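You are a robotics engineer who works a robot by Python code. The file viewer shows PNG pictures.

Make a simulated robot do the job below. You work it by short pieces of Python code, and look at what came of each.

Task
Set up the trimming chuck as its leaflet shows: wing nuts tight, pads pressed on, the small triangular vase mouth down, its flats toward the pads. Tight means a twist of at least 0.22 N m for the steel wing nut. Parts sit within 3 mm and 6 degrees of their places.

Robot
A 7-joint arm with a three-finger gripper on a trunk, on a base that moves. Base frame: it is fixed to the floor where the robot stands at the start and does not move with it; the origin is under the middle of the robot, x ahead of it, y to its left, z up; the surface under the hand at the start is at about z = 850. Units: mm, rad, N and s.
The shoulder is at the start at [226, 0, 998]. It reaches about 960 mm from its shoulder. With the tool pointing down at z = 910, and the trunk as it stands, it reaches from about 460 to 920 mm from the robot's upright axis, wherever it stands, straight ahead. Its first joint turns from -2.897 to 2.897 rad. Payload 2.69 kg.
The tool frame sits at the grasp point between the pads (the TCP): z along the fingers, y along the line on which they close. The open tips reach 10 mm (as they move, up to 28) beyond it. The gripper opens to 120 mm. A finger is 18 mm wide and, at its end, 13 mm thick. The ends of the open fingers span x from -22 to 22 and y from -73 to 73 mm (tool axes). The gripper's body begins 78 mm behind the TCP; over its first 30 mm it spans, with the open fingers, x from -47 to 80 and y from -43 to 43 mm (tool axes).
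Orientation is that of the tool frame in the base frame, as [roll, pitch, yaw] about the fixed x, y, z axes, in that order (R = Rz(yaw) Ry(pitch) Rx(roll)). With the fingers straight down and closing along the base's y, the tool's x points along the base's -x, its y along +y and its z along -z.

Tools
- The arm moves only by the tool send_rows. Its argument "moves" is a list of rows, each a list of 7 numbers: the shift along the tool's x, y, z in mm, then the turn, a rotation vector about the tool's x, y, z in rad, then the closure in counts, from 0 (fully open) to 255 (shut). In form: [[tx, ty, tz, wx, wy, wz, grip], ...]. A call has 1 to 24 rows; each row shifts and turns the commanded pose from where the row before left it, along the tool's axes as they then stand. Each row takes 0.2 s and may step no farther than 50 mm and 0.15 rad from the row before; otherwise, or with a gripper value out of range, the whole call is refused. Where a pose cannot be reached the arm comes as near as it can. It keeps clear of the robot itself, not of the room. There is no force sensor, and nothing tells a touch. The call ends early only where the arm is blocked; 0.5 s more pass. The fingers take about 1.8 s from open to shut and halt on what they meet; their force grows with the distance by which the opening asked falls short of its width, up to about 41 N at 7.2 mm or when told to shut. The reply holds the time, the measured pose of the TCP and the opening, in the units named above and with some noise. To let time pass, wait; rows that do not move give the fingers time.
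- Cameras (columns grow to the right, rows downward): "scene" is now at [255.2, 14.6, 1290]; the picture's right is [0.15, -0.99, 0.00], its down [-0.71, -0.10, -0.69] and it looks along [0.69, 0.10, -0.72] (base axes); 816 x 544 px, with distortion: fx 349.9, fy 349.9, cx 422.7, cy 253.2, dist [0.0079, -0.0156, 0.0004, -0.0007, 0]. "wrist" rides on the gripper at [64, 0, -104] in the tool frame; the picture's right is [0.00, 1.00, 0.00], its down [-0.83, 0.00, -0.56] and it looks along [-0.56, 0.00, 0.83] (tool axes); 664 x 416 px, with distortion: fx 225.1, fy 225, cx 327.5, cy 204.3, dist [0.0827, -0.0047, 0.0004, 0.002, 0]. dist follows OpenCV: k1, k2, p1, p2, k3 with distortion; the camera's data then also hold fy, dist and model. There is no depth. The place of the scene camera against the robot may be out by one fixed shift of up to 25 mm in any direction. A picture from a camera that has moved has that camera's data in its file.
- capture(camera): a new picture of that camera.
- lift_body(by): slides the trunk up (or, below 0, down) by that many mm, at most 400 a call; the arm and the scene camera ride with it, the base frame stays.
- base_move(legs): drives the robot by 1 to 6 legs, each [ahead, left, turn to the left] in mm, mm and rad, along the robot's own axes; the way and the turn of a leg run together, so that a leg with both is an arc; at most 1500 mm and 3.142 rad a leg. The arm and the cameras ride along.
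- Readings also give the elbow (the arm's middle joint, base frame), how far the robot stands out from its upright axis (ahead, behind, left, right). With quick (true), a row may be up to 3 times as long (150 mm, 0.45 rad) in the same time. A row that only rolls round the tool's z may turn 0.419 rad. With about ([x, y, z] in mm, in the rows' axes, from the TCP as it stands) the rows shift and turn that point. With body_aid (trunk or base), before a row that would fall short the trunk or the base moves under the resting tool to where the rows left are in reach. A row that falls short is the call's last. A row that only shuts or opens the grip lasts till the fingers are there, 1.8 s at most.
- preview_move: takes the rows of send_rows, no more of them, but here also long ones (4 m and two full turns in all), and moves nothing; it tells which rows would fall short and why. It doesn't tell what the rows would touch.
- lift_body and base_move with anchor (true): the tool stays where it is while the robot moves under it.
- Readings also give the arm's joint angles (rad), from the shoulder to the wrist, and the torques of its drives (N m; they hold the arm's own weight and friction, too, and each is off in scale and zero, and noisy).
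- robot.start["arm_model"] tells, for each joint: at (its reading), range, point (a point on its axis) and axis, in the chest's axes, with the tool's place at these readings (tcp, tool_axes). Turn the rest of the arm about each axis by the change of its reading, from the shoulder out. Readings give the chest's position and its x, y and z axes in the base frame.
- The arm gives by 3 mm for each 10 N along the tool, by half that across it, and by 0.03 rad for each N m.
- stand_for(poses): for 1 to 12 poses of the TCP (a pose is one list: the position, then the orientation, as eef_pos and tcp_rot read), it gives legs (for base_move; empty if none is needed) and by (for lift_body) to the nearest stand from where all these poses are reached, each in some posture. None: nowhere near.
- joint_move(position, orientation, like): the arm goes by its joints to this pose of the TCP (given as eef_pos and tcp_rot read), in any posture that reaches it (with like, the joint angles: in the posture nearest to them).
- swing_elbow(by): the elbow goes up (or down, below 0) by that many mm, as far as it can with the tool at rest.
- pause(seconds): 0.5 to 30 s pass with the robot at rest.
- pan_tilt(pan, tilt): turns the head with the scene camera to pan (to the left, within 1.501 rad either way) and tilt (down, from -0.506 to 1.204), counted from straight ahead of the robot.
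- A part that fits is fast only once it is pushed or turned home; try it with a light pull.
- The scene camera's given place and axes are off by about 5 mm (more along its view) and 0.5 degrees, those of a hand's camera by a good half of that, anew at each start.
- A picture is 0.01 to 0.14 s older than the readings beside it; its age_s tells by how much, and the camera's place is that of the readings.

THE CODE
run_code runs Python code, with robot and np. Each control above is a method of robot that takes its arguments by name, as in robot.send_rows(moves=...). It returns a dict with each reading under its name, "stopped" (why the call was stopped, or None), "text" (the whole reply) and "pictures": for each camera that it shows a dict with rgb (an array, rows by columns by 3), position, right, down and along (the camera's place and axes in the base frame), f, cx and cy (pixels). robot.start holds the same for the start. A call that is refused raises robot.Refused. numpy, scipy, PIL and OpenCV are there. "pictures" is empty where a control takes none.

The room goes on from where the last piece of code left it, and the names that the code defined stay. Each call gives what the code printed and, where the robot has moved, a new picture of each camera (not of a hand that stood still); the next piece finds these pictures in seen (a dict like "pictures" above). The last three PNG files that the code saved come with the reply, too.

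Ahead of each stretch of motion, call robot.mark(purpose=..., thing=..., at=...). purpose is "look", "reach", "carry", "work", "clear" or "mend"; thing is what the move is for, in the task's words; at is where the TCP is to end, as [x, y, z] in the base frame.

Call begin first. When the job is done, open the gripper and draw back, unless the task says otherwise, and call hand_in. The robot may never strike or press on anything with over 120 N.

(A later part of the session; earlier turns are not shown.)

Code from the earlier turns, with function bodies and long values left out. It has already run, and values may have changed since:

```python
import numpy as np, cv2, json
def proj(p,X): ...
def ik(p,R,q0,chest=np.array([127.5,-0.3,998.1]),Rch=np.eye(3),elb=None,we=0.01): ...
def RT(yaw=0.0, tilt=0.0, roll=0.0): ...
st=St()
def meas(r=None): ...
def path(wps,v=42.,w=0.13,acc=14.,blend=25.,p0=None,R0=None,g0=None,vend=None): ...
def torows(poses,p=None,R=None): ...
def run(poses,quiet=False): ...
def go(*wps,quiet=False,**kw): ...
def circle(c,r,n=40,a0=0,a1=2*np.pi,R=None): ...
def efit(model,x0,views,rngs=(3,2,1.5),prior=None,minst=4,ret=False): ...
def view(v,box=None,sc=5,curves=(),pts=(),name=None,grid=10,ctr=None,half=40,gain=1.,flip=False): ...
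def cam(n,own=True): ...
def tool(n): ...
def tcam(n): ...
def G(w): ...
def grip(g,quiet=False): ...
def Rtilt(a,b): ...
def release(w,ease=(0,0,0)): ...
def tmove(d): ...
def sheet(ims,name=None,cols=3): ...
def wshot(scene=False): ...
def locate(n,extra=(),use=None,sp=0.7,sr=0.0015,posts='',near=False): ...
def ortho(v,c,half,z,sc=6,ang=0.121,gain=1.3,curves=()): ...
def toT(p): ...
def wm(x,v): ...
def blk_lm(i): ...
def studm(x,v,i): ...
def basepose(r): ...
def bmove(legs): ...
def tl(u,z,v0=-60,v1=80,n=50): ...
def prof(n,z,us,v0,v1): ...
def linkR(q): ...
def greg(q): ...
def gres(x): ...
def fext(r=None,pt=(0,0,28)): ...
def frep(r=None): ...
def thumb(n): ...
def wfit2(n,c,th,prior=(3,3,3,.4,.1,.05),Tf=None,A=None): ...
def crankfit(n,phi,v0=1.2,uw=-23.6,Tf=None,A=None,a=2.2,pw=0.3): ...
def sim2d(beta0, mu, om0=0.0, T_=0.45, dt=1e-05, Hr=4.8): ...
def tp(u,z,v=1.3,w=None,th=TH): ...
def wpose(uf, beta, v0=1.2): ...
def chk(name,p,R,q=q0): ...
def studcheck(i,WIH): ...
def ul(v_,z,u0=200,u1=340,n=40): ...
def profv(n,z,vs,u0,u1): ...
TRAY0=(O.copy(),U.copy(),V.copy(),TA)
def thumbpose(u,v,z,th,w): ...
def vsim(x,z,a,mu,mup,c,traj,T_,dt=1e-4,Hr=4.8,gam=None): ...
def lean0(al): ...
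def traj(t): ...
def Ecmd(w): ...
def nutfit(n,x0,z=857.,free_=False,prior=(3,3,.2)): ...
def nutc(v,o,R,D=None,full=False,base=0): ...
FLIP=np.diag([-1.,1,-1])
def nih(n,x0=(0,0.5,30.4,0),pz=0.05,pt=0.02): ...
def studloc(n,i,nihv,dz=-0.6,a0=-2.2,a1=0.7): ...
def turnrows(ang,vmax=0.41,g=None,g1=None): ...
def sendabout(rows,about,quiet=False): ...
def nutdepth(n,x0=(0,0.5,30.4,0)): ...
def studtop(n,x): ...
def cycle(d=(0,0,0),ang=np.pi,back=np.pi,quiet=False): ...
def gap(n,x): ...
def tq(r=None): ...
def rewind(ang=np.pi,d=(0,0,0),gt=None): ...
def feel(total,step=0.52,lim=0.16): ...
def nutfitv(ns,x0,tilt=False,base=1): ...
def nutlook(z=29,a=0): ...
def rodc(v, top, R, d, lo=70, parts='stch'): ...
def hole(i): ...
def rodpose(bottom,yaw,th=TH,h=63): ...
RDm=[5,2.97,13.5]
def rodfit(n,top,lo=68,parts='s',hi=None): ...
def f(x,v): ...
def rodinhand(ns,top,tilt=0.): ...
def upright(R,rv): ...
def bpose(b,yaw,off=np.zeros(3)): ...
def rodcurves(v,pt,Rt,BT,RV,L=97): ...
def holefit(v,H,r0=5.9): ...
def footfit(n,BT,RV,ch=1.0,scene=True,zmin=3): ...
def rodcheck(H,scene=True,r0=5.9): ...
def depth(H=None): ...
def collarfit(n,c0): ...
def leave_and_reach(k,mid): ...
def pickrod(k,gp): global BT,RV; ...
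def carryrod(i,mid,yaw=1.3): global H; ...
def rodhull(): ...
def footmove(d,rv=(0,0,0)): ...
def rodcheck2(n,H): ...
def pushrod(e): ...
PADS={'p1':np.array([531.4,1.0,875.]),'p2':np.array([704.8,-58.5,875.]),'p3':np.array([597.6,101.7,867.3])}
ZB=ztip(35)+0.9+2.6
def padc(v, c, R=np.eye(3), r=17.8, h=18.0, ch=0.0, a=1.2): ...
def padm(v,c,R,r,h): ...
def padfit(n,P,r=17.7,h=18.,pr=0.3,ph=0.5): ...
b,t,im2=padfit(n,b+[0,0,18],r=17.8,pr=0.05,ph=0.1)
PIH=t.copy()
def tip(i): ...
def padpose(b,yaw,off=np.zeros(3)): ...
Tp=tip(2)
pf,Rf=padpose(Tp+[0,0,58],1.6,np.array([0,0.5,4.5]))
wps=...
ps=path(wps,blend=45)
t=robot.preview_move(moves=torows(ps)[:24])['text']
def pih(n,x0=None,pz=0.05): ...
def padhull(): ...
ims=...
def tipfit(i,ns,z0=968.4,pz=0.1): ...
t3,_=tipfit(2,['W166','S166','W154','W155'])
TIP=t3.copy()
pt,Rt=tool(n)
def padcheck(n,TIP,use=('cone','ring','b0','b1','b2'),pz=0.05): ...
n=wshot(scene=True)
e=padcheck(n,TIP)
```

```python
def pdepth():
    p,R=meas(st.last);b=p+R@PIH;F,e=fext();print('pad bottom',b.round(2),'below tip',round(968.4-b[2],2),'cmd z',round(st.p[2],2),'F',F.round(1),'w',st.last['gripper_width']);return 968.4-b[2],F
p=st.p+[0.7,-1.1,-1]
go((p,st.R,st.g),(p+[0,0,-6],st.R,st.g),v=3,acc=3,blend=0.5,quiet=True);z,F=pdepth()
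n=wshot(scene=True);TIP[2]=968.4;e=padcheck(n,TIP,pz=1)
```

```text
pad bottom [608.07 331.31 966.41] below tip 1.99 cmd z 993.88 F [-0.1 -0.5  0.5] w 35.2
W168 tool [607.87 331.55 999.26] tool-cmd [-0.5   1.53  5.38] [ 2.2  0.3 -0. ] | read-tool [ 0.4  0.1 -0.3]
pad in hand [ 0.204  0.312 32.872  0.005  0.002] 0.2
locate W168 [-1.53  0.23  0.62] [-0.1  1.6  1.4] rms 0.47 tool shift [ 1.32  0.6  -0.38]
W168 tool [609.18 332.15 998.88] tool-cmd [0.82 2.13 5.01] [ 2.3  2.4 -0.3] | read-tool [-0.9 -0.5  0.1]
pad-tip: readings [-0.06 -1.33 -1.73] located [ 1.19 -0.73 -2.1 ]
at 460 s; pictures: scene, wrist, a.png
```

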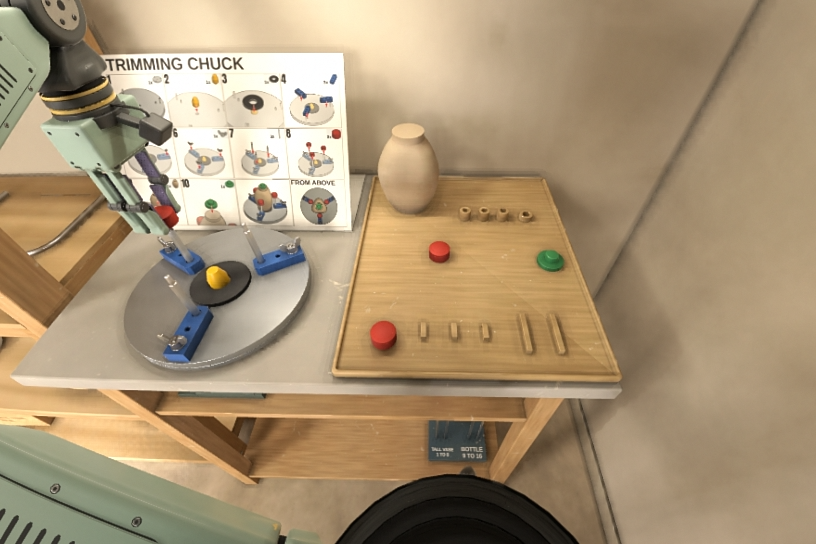

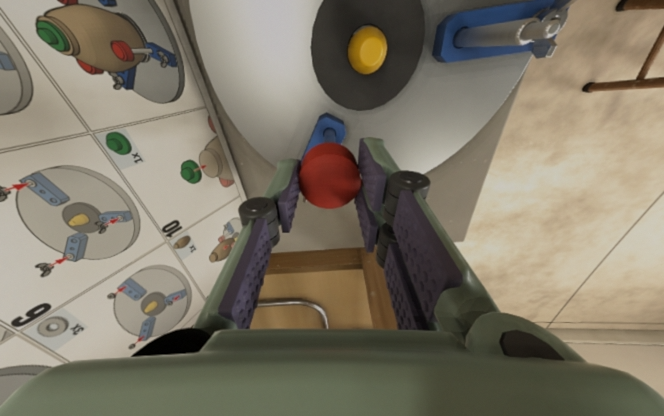

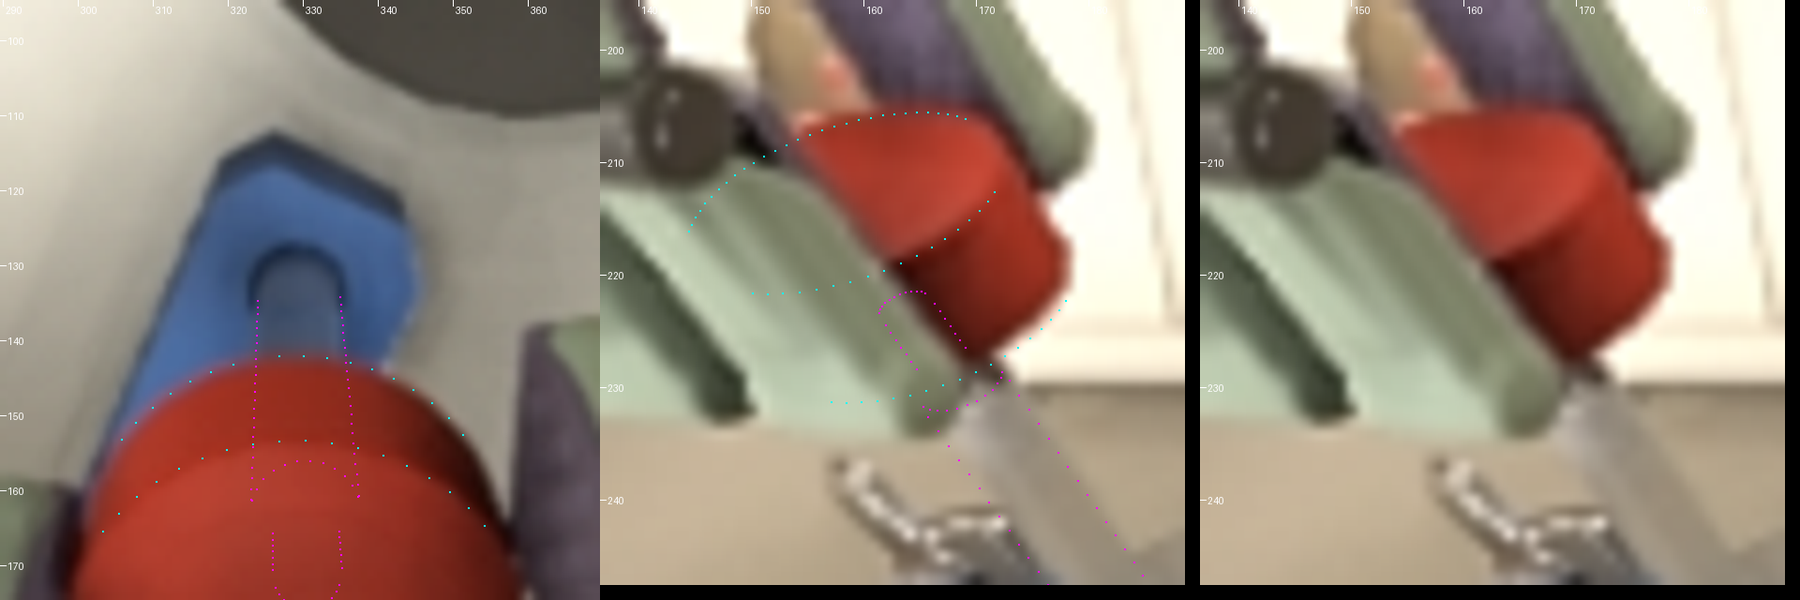

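```python
robot.mark(purpose='work',thing='red pad',at=[608.0,332.5,987.5])
p=st.p+[-0.6,0.5,-3]
go((p,st.R,st.g),v=2,acc=2,quiet=True);z,F=pdepth()
for k in range(4):
    if F[2]>14: break
    run([(st.p+[0,0,-1.5],st.R.copy(),st.g),(st.p+[0,0,-3],st.R.copy(),st.g)],quiet=True);z,F=pdepth()
n=wshot(scene=True);e=padcheck(n,TIP,pz=1)
```

```text
pad bottom [606.87 331.51 962.21] below tip 6.19 cmd z 990.88 F [-0.  -0.2 -0.3] w 35.2
pad bottom [607.97 331.41 959.21] below tip 9.19 cmd z 987.88 F [ 0.1 -0.3  0.2] w 35.2
pad bottom [608.27 332.91 957.11] below tip 11.29 cmd z 984.88 F [ 0.  -0.6  0.2] w 35.2
pad bottom [607.94 332.61 953.91] below tip 14.49 cmd z 981.88 F [-0.4 -0.   3.2] w 35.2
pad bottom [607.74 332.28 953.91] below tip 14.49 cmd z 978.88 F [-0.1 -0.3 12.1] w 35.2
W169 tool [607.52 332.98 986.66] tool-cmd [-0.24  2.46  7.78] [ 4.1 -1.5  0.3] | read-tool [ 0.4 -0.5 -0.2]
pad in hand [ 0.189  0.27  32.879  0.012  0.004] 0.21
locate W169 [-1.3  -0.03 -0.22] [0.4 1.3 4.3] rms 0.46 tool shift [ 1.13 -0.15  0.14]
W169 tool [608.65 332.84 986.8 ] tool-cmd [0.89 2.32 7.93] [ 3.6  2.  -2.6] | read-tool [-0.8 -0.3 -0.3]
pad-tip: readings [ -0.35   0.16 -14.33] located [  0.67   0.   -14.18]
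at 463 s; pictures: scene, wrist, a.png
```

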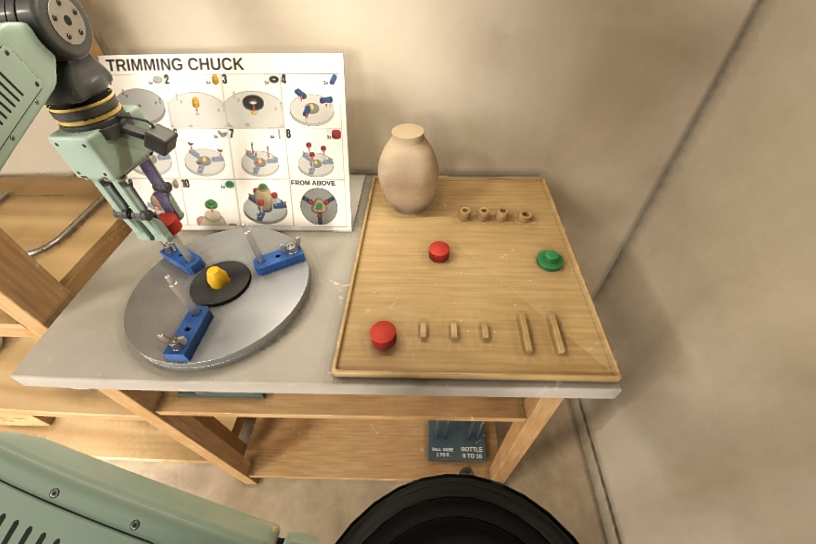

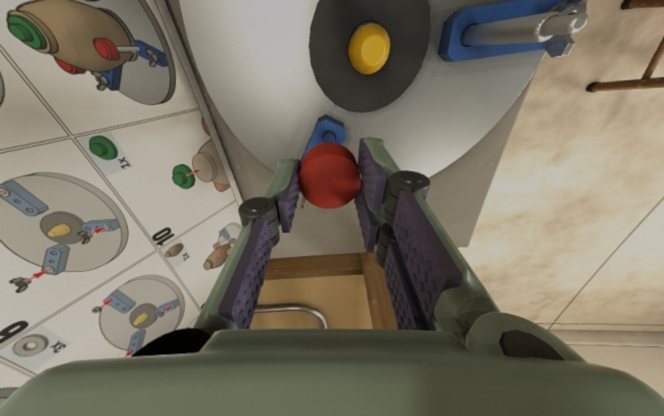

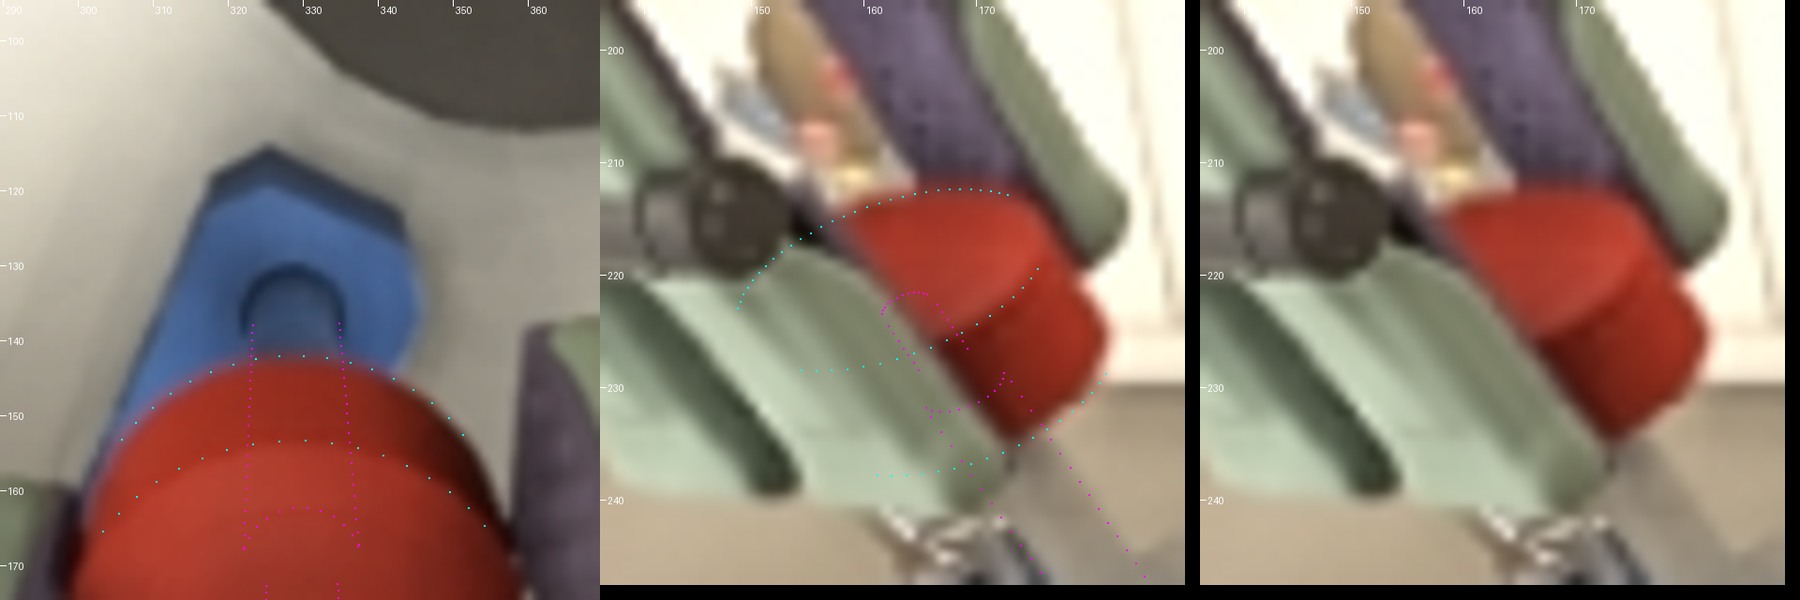

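```python
for k in range(4):
    run([(st.p+[0,0,-1.5],st.R.copy(),st.g),(st.p+[0,0,-3],st.R.copy(),st.g)],quiet=True);z,F=pdepth()
    if F[2]>36: break
n=wshot(scene=True);e=padcheck(n,TIP,pz=2)
```

```text
pad bottom [606.87 330.91 954.41] below tip 13.99 cmd z 975.88 F [ 0.1  0.1 17. ] w 35.2
pad bottom [606.76 331.41 954.31] below tip 14.09 cmd z 972.88 F [-0.1  1.4 28.3] w 35.2
pad bottom [606.83 331.58 954.21] below tip 14.19 cmd z 969.88 F [-0.4  0.9 35.3] w 35.2
pad bottom [607.03 330.15 953.51] below tip 14.89 cmd z 966.88 F [-0.5  0.4 43.4] w 35.2
W170 tool [606.66 330.88 986.67] tool-cmd [-1.1   0.36 19.79] [10.  -6.7 -0.3] | read-tool [ 0.3 -0.7 -0.6]
pad in hand [ 0.217  0.336 32.696  0.005 -0.001] 0.23
locate W170 [-1.3  -0.05  0.21] [-0.4  0.6  3. ] rms 0.45 tool shift [ 1.22  0.16 -0.17]
W170 tool [607.87 331.04 986.5 ] tool-cmd [ 0.11  0.52 19.63] [10.3 -4.5 -2.4] | read-tool [-0.9 -0.8 -0.4]
pad-tip: readings [ -1.04  -1.75 -14.32] located [  0.1   -1.58 -14.49]
at 466 s; pictures: scene, wrist, a.png
```

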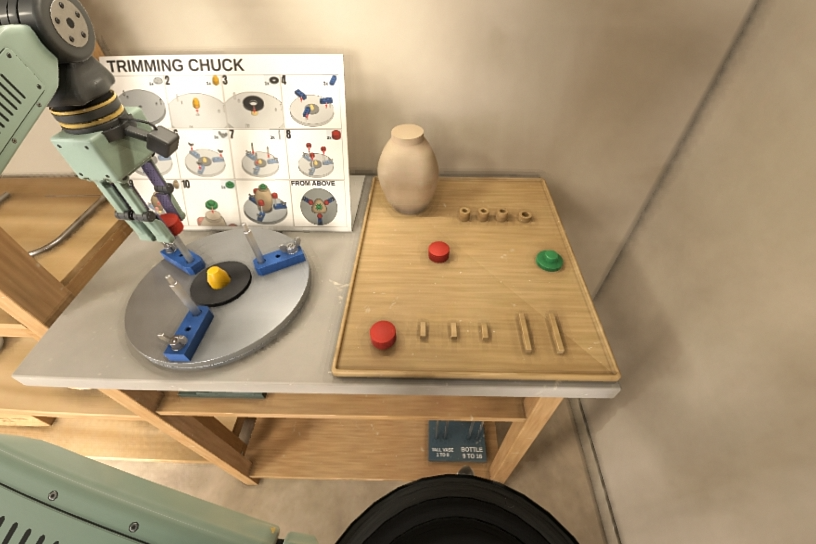

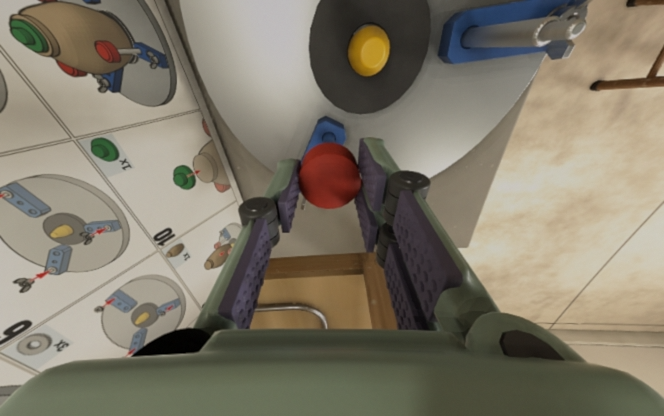

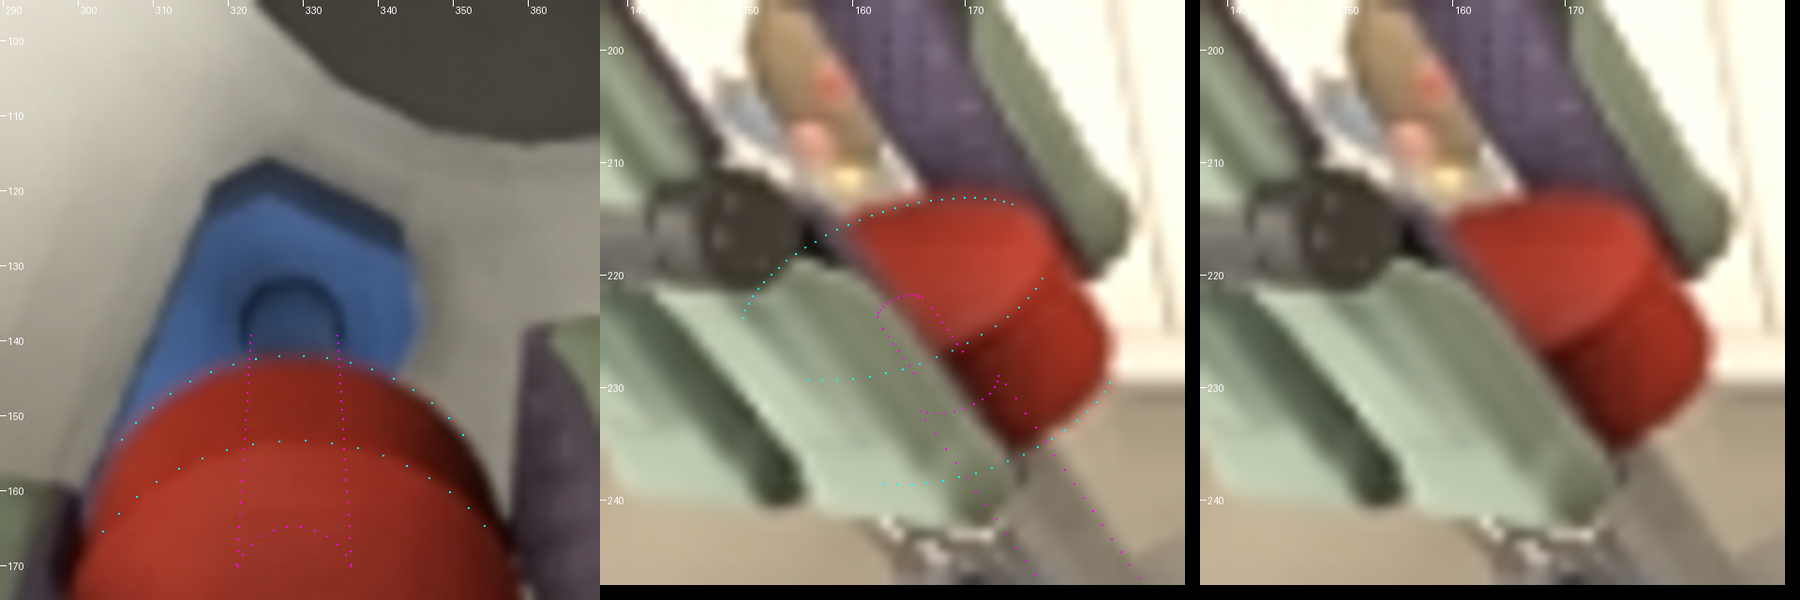

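```python
z0=982.3
go((np.r_[st.p[:2]+[-0.3,0.],z0+3.0],st.R,st.g),v=6,acc=4,quiet=True);z,F=pdepth()
n=wshot(scene=True);e=padcheck(n,TIP,pz=2)
```

```text
pad bottom [607.41 331.95 957.42] below tip 10.98 cmd z 985.3 F [ 0.4 -0.9 -1.9] w 35.2
W171 tool [607.52 332.8  990.24] tool-cmd [0.06 2.28 4.94] [-1.2 -0.6 -0.4] | read-tool [ 0.1 -0.4 -0.2]
pad in hand [ 0.22   0.295 32.671  0.01  -0.001] 0.21
locate W171 [-0.95 -0.34  0.56] [-0.1  1.2  2.8] rms 0.47 tool shift [ 0.79  0.07 -0.65]
W171 tool [608.31 332.87 989.6 ] tool-cmd [0.85 2.35 4.3 ] [-1.2  1.9 -2. ] | read-tool [-0.7 -0.5  0.4]
pad-tip: readings [ -0.38  -0.2  -10.74] located [  0.33  -0.13 -11.39]
at 467 s; pictures: scene, wrist, a.png
```

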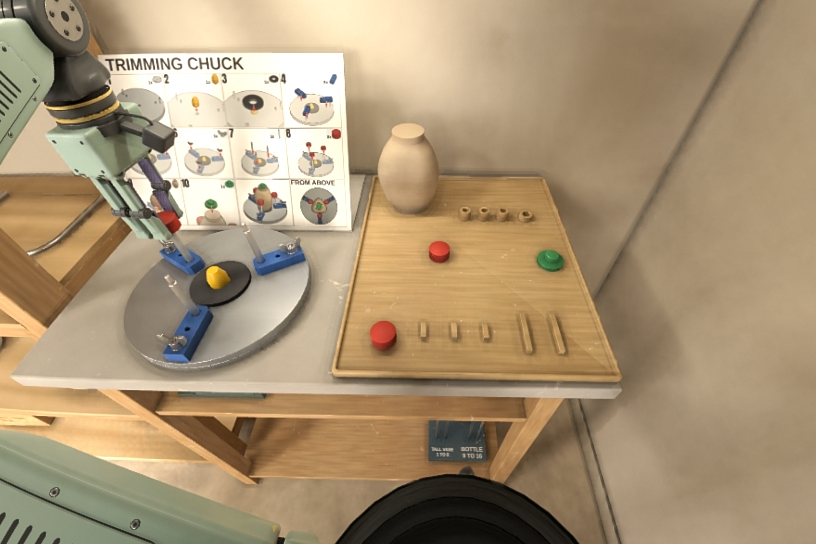

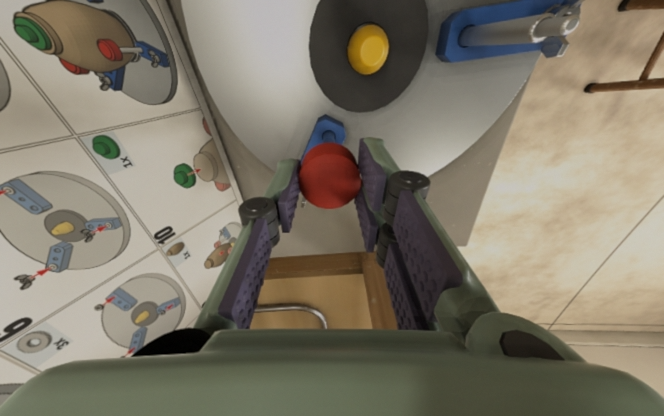

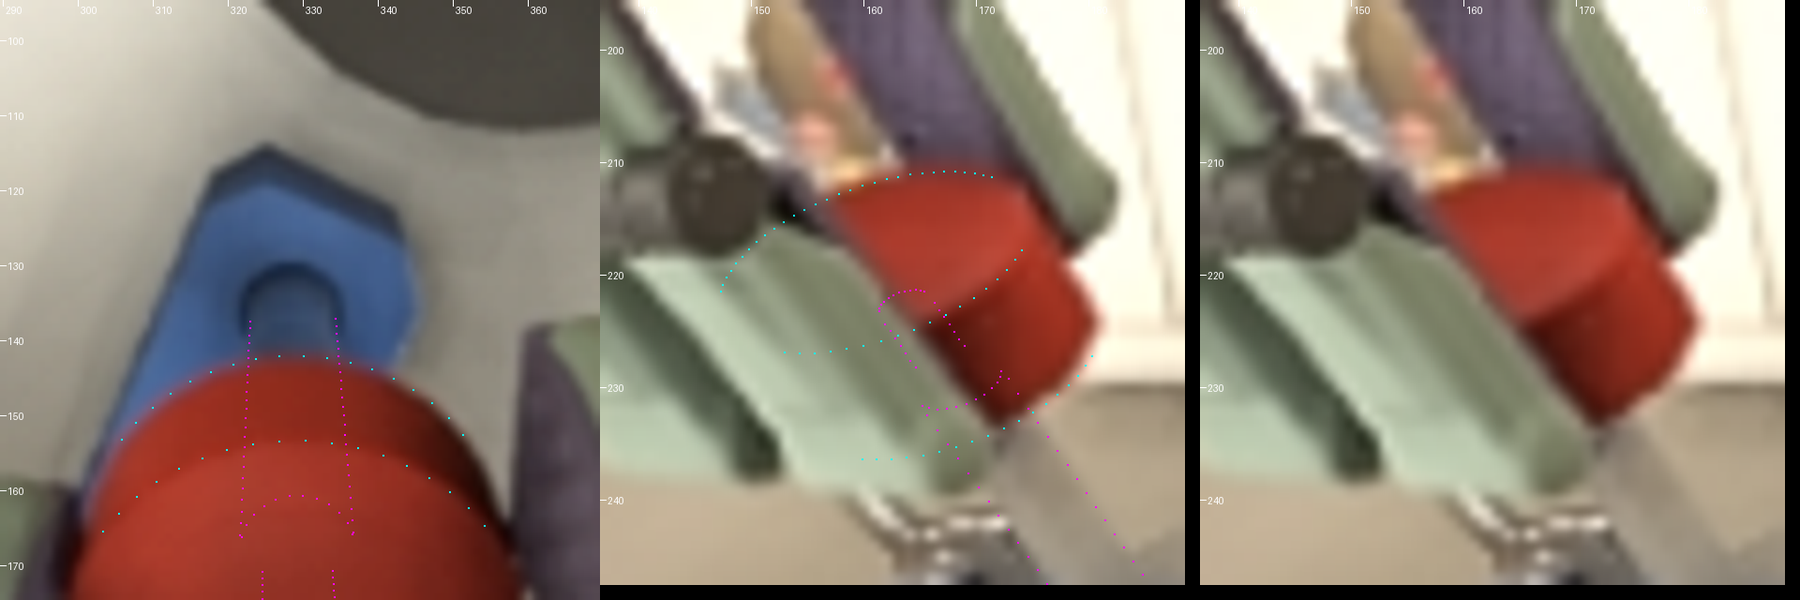

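```python
go((st.p+[0,0,8.5],st.R,st.g),v=4,acc=3,quiet=True);z,F=pdepth()
n=wshot(scene=True);e=padcheck(n,TIP,pz=2)
sheet([view(cam(k),(155,205,195,270),13,gain=1.1) for k in ('S168','S'+n[1:])]+[view(cam(k),(308,108,350,150),13,gain=1.6) for k in ('W168',n)],'b.png',4)
```

```text
pad bottom [608.01 330.48 965.52] below tip 2.88 cmd z 993.8 F [ 0.1 -1.5 -1.5] w 35.2
W172 tool [608.48 331.21 997.85] tool-cmd [1.02 0.69 4.05] [-2.1 -0.2 -0.4] | read-tool [-0.3 -0.2  0.2]
pad in hand [ 0.239  0.342 32.653  0.005 -0.001] 0.23
locate W172 [-0.12  1.2   1.18] [-0.5  1.4  2.5] rms 0.44 tool shift [-0.12  1.71 -0.27]
W172 tool [608.36 332.92 997.58] tool-cmd [0.89 2.4  3.78] [-1.7  2.4 -1.7] | read-tool [-0.2 -1.9  0.5]
pad-tip: readings [ 0.57 -1.81 -3.13] located [ 0.36 -0.09 -3.4 ]
at 468 s; pictures: scene, wrist, a.png, b.png
```

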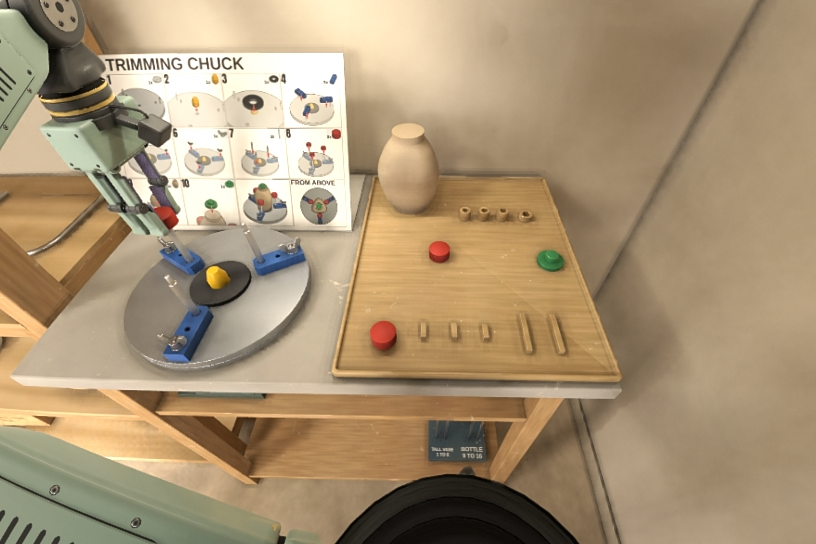

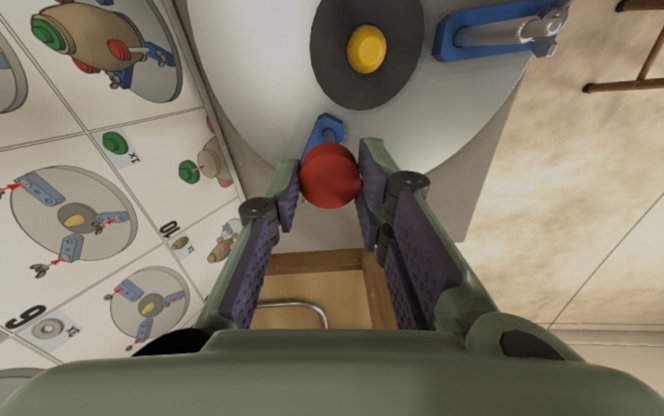

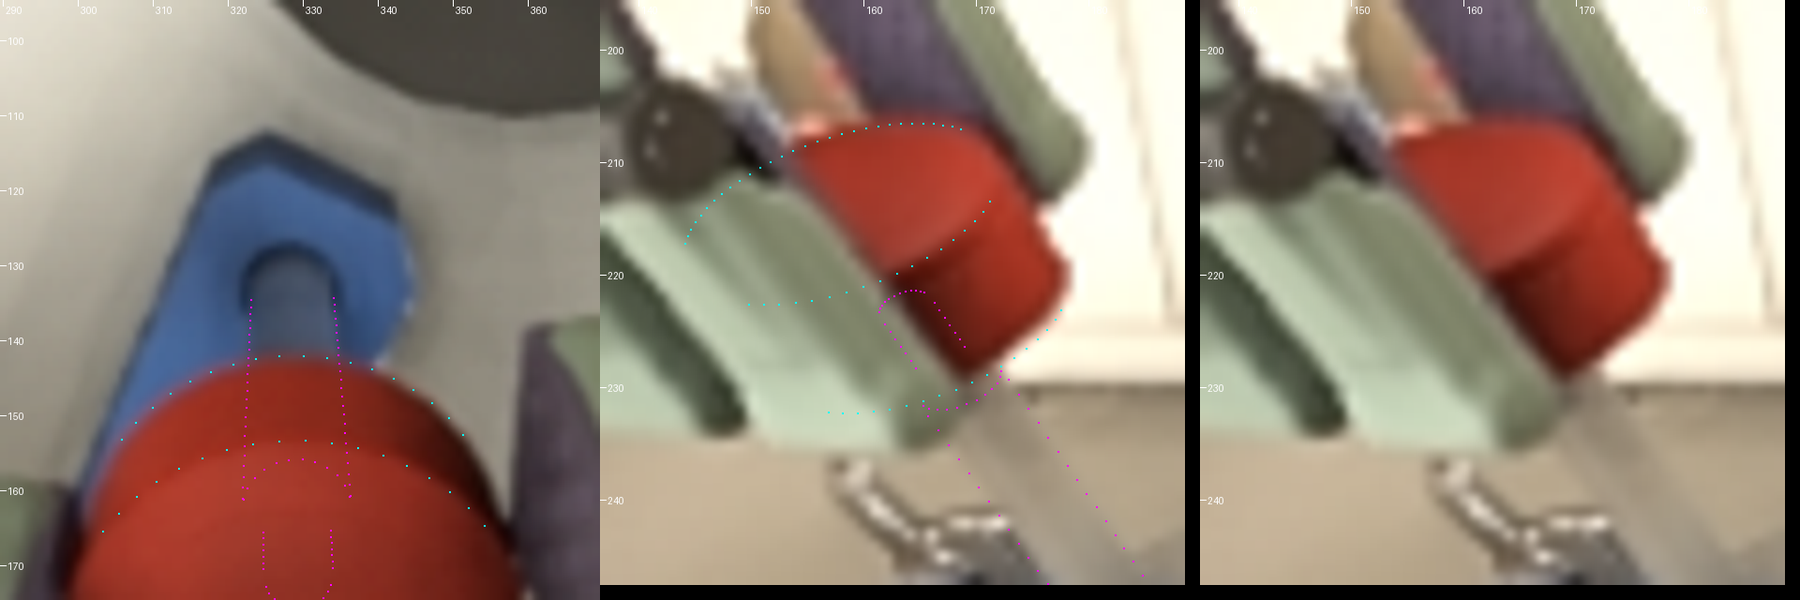

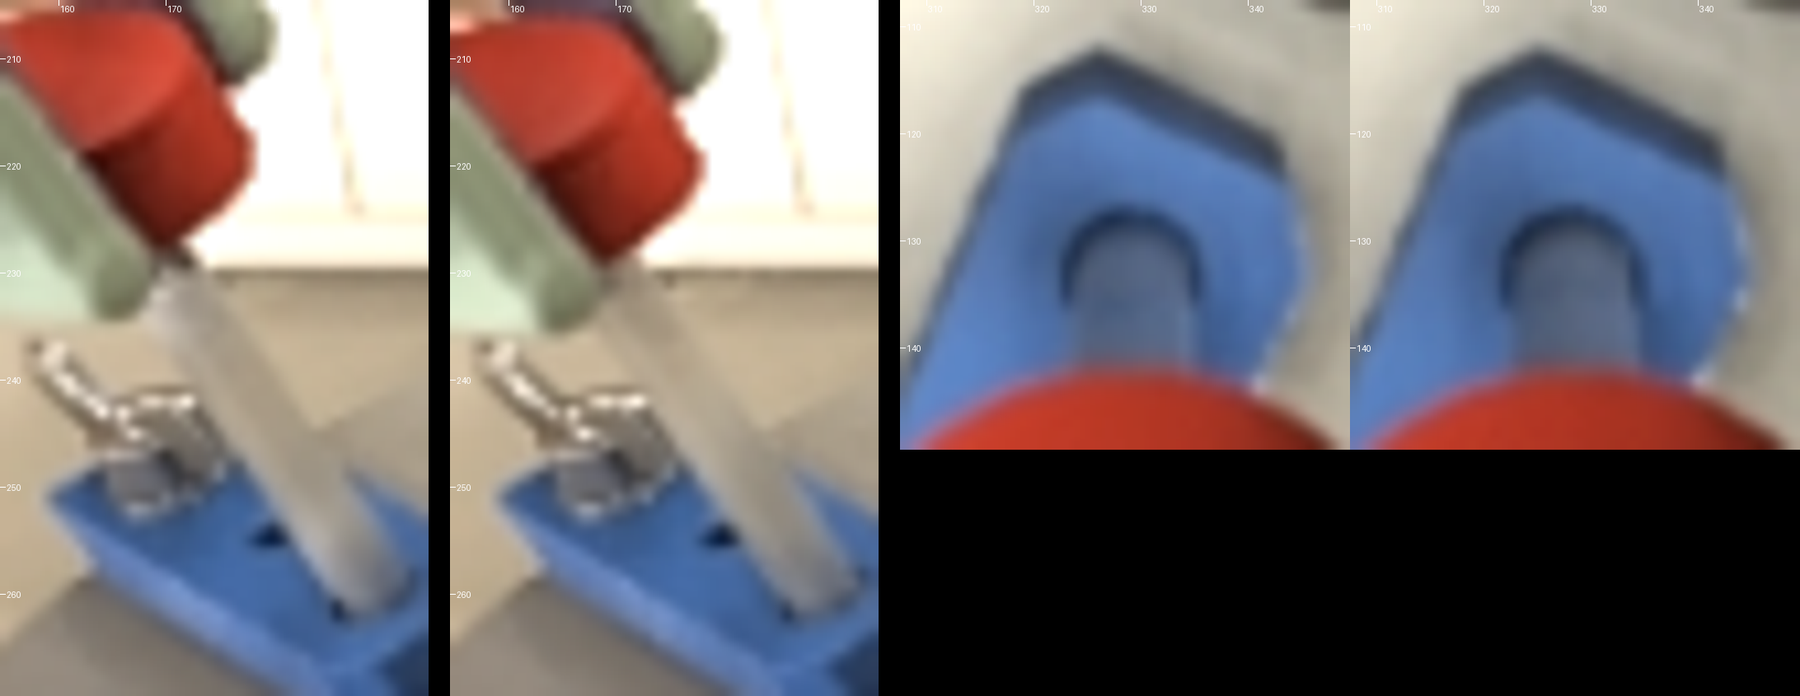

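```python
go((np.r_[st.p[:2],z0-2.0],st.R,st.g),v=5,acc=3,quiet=True);z,F=pdepth()
vs=cam('S172')
sheet([ortho(vs,PADS['p1'],70,857,sc=5,ang=0),ortho(vs,PADS['p1'],70,875,sc=5,ang=0,curves=[circle(PADS['p1'],17.8)]),ortho(vs,PADS['p2'],70,875,sc=5,ang=0,curves=[circle(PADS['p2'],17.8)])],'a.png',3)
print(TRAY0, toT(PADS['p1']))
q0=np.array(st.last['joint angles']);ch=np.array(st.last['chest position'])
for k in ('p1','p2'):
    for yaw in (0.6,1.1,1.6):
        q,e1,e2,el=ik(PADS[k]+[0,0,14],RT(yaw),q0,chest=ch);print(k,yaw,q.round(2),round(e1,1),el.round(0))
```

```text
pad bottom [606.71 330.81 954.21] below tip 14.19 cmd z 980.3 F [-0.2 -1.4  8.2] w 35.2
(array([ 520.5, -117.9,  857. ]), array([0.993, 0.121, 0.   ]), array([-0.121,  0.993,  0.   ]), 0.121) [ 25.172 116.715  18.   ]
p1 0.6 [-1.63  1.74  1.2   2.42  1.18  1.69  1.7 ] 0.0 [ 269.  243. 1069.]
p1 1.1 [-1.67  1.82  1.22  2.42  1.15  1.61  1.24] 0.0 [ 258.  237. 1097.]
p1 1.6 [-1.7   1.92  1.25  2.42  1.11  1.51  0.79] 0.0 [ 247.  225. 1131.]
p2 0.6 [-1.11  1.79  1.38  1.93  1.3   1.67  1.69] 0.0 [ 444.  188. 1080.]
p2 1.1 [-1.12  1.83  1.41  1.93  1.27  1.62  1.2 ] 0.0 [ 440.  186. 1096.]
p2 1.6 [-1.13  1.89  1.45  1.93  1.23  1.57  0.72] 0.0 [ 435.  182. 1115.]
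at 469 s; pictures: scene, wrist, a.png
```

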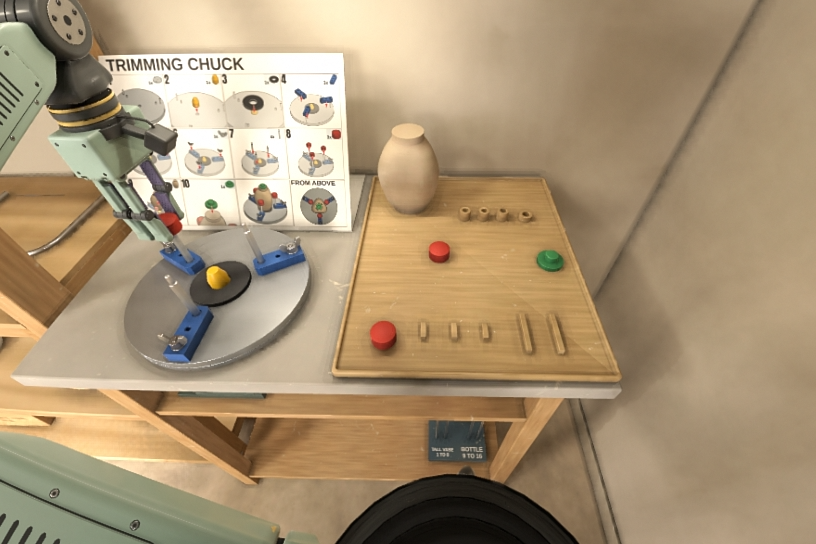

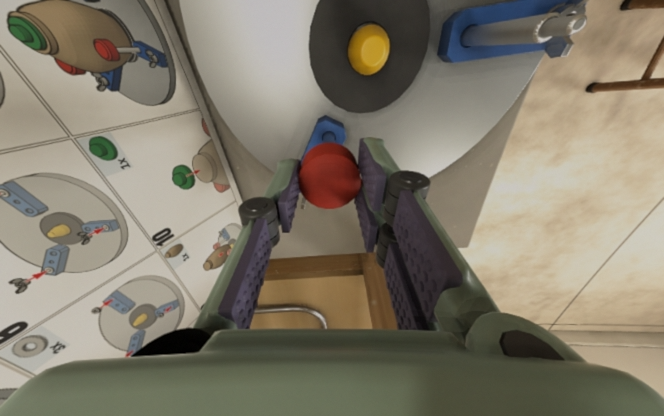

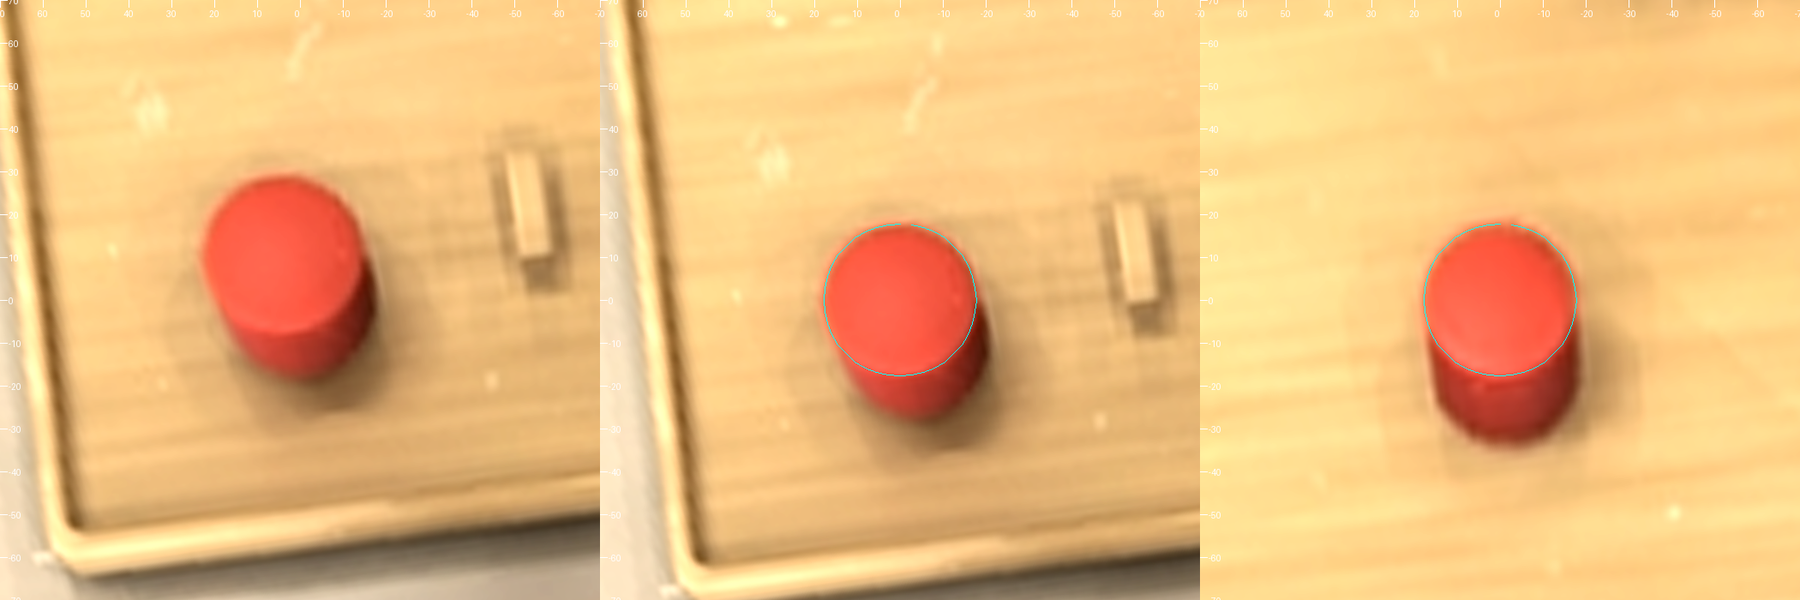

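```python
def nextpad(k,mid,yaw=1.6):
    global n
    robot.mark(purpose='clear',thing='red pad',at=[float(v) for v in st.p+[0,0,40]])
    ps,p=release(48,(0,0,1.5));run(ps,quiet=True)
    Rp=RT(yaw);pg=PADS[k]+[0,0,ZB-18];hov=pg+[0,0,32]-np.array([-0.8,1.2,4.0])
    robot.mark(purpose='reach',thing='red pad',at=[float(v) for v in pg])
    wps=[(st.p+[0,0,44],st.R,G(49))]+[(m,Rp,G(50)) for m in mid]+[(hov+[0,0,30],Rp,G(50)),(hov,Rp,G(50))]
    ps=path(wps,blend=30);print(len(ps));t=robot.preview_move(moves=torows(ps)[:24])['text'];print(t)
    if not t.startswith('every'): return
    run(ps);n=wshot(scene=True);b,t,im1=padfit(n,PADS[k],r=17.8,pr=0.05,ph=0.1)
    d=t-[0,0.25,ZB]
    if np.hypot(d[0],d[1])>5: sheet([im1],'a.png',1);return
    go((tmove(d)+[0,-0.4,-0.2],st.R,G(45)),v=20,acc=9);frep()
    n=wshot();b,t,im2=padfit(n,b+[0,0,18],r=17.8,pr=0.05,ph=0.1)
    sheet([im1,im2],'a.png',2);return b,t
b,t=nextpad('p2',[[655,150,1022]])
```

```text
15
every row is in reach
t 473.5 pos [703.6 -60.  921.3] err [-2.    -0.3    4.601] roterr [ 0.002  0.009 -0.   ] w 49.1 stop None
  q [-1.126, 1.922, 1.4, 1.899, 1.182, 1.618, 0.73] tau [-0.38, 20.05, -13.17, -3.07, -0.18, 0.06, 0.07] chest z 998.9
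W173 tool [704.19 -59.62 921.71] tool-cmd [-1.41  0.08  5.02] [ 2.4  7.5 -0.7] | read-tool [-0.6 -0.4 -0.4]
pad [703.97 -59.68  17.81  18.08] 0.2 bottom in tool [ 0.22 -0.26 64.71]
t 474.7 pos [705.1 -59.1 888.1] err [-1.02   1.204  4.616] roterr [0.004 0.003 0.001] w 45.4 stop None
  q [-1.126, 1.883, 1.454, 1.937, 1.239, 1.567, 0.714] tau [0.27, 20.24, -12.72, -2.72, -0.06, 0.18, 0.1] chest z 998.9
F(u,v,z) [ 0.1 -0.2  0.3] [ 0.44 -0.13  0.29 -0.52  0.02  0.15  0.02]
W174 tool [705.45 -58.98 888.03] tool-cmd [-0.67  1.32  4.55] [3.9 2.2 0. ] | read-tool [-0.4 -0.1  0.1]
pad [704.71 -59.06  17.76  18.06] 0.22 bottom in tool [ 0.18  0.68 31.04]
at 475 s; pictures: scene, wrist, a.png
```

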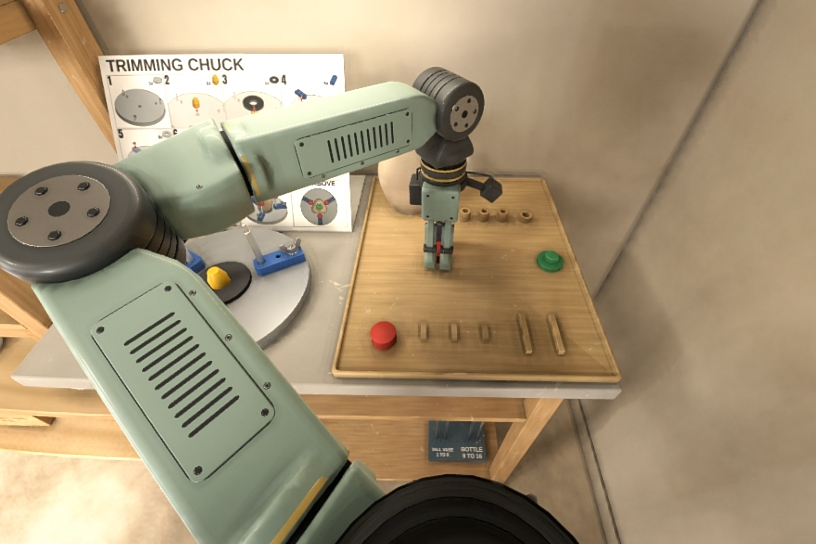

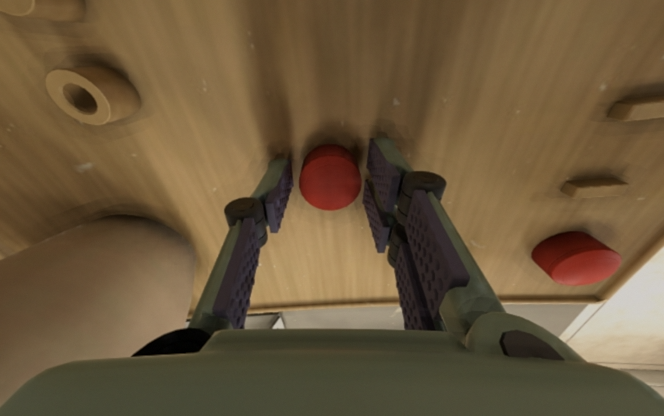

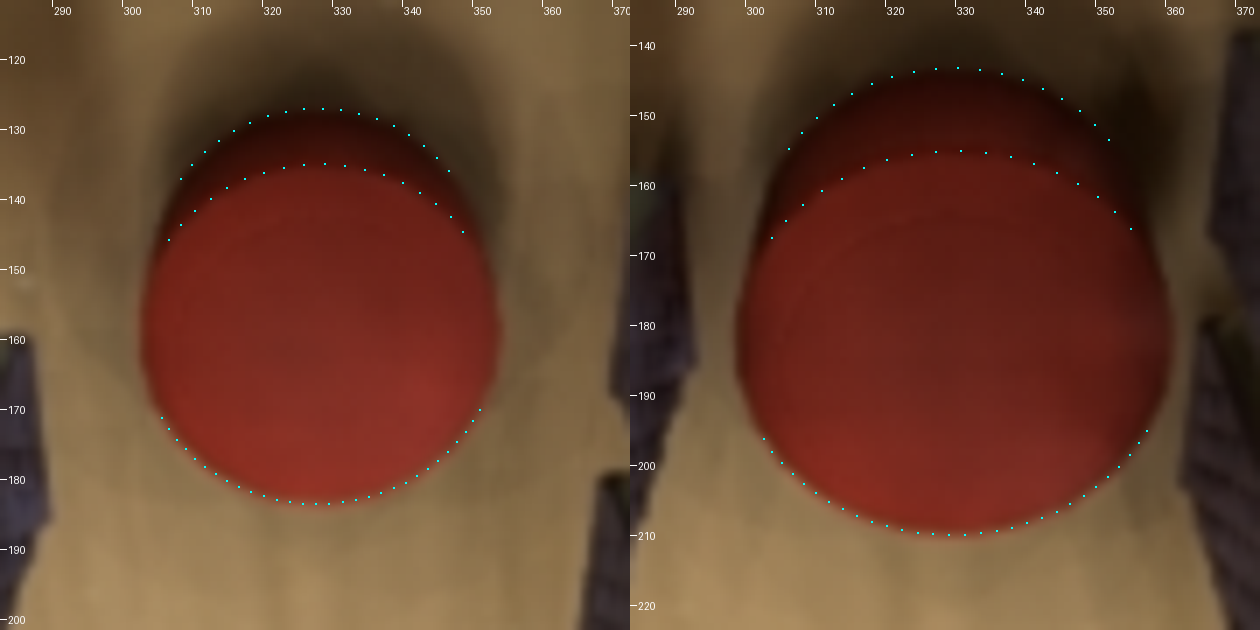

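```python
def carrypad(i,mid,yaw=1.6,off=(-0.2,2.2,4.2),gap=7):
    global n,PIH,TIP
    grip(G(26));frep()
    n=wshot();bb,t,im2=padfit(n,b+[0,0,18],r=17.8,pr=0.05,ph=0.1);PIH=t.copy()
    if abs(st.last['gripper_width']-35.2)>1.5: return
    TIP=tip(i);pf,Rf=padpose(TIP+[0,0,gap],yaw,np.array(off))
    robot.mark(purpose='carry',thing='red pad',at=[float(v) for v in padpose(TIP-[0,0,14],yaw)[0]])
    wps=[(st.p+[0,0,45],st.R,st.g)]+[(*padpose(m,yaw),st.g) for m in mid]+[(pf+[0,-3,22],Rf,st.g),(pf,Rf,st.g,14)]
    ps=path(wps,blend=40);print(len(ps));t=robot.preview_move(moves=torows(ps)[:24])['text'];print(t)
    if not t.startswith('every'): return
    run(ps);frep();n=wshot(scene=True);return padcheck(n,TIP)
e=carrypad(1,[[660,90,998]])
```

```text
t 475.6 pos [705.1 -59.  888.1] err [-1.02   1.304  4.616] roterr [0.004 0.003 0.001] w 35.2 stop None
  q [-1.126, 1.883, 1.454, 1.937, 1.239, 1.567, 0.714] tau [0.01, 20.87, -13.07, -2.64, -0.1, 0.0, 0.09] chest z 998.9
F(u,v,z) [-0.1  0.1 -0.9] [ 0.18  0.5  -0.06 -0.44 -0.02 -0.03  0.01]
W175 tool [705.45 -58.93 888.04] tool-cmd [-0.67  1.38  4.56] [ 3.9  2.3 -0.1] | read-tool [-0.3 -0.1  0.1]
pad [705.08 -59.    17.77  18.05] 0.26 bottom in tool [ 0.19  0.3  31.04]
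13
every row is in reach
t 478.6 pos [ 620.9  218.5 1006. ] err [-1.541  2.538  3.76 ] roterr [0.004 0.003 0.001] w 35.2 stop None
  q [-1.607, 1.901, 1.246, 1.628, 1.21, 1.861, 1.415] tau [-0.66, 22.58, -12.64, -2.24, -0.23, 0.04, 0.11] chest z 999.3
F(u,v,z) [0.3 0.2 0.6] [-0.49 -0.15  0.36 -0.09 -0.17 -0.02  0.03]
W176 tool [ 622.08  218.21 1005.48] tool-cmd [-0.36  2.24  3.24] [3.8 2.1 0.6] | read-tool [-1.2  0.3  0.5]
pad in hand [-0.004  0.442 31.034  0.001  0.002] 0.2
locate W176 [-0.44  0.05  0.05] [-0.3 -0.9  0.7] rms 0.35 tool shift [0.54 0.13 0.01]
W176 tool [ 622.62  218.33 1005.49] tool-cmd [0.18 2.37 3.25] [ 4.1  1.8 -0.5] | read-tool [-1.7  0.2  0.5]
pad-tip: readings [-0.22  0.16  6.04] located [0.32 0.3  6.05]
at 479 s; pictures: scene, wrist, a.png
```

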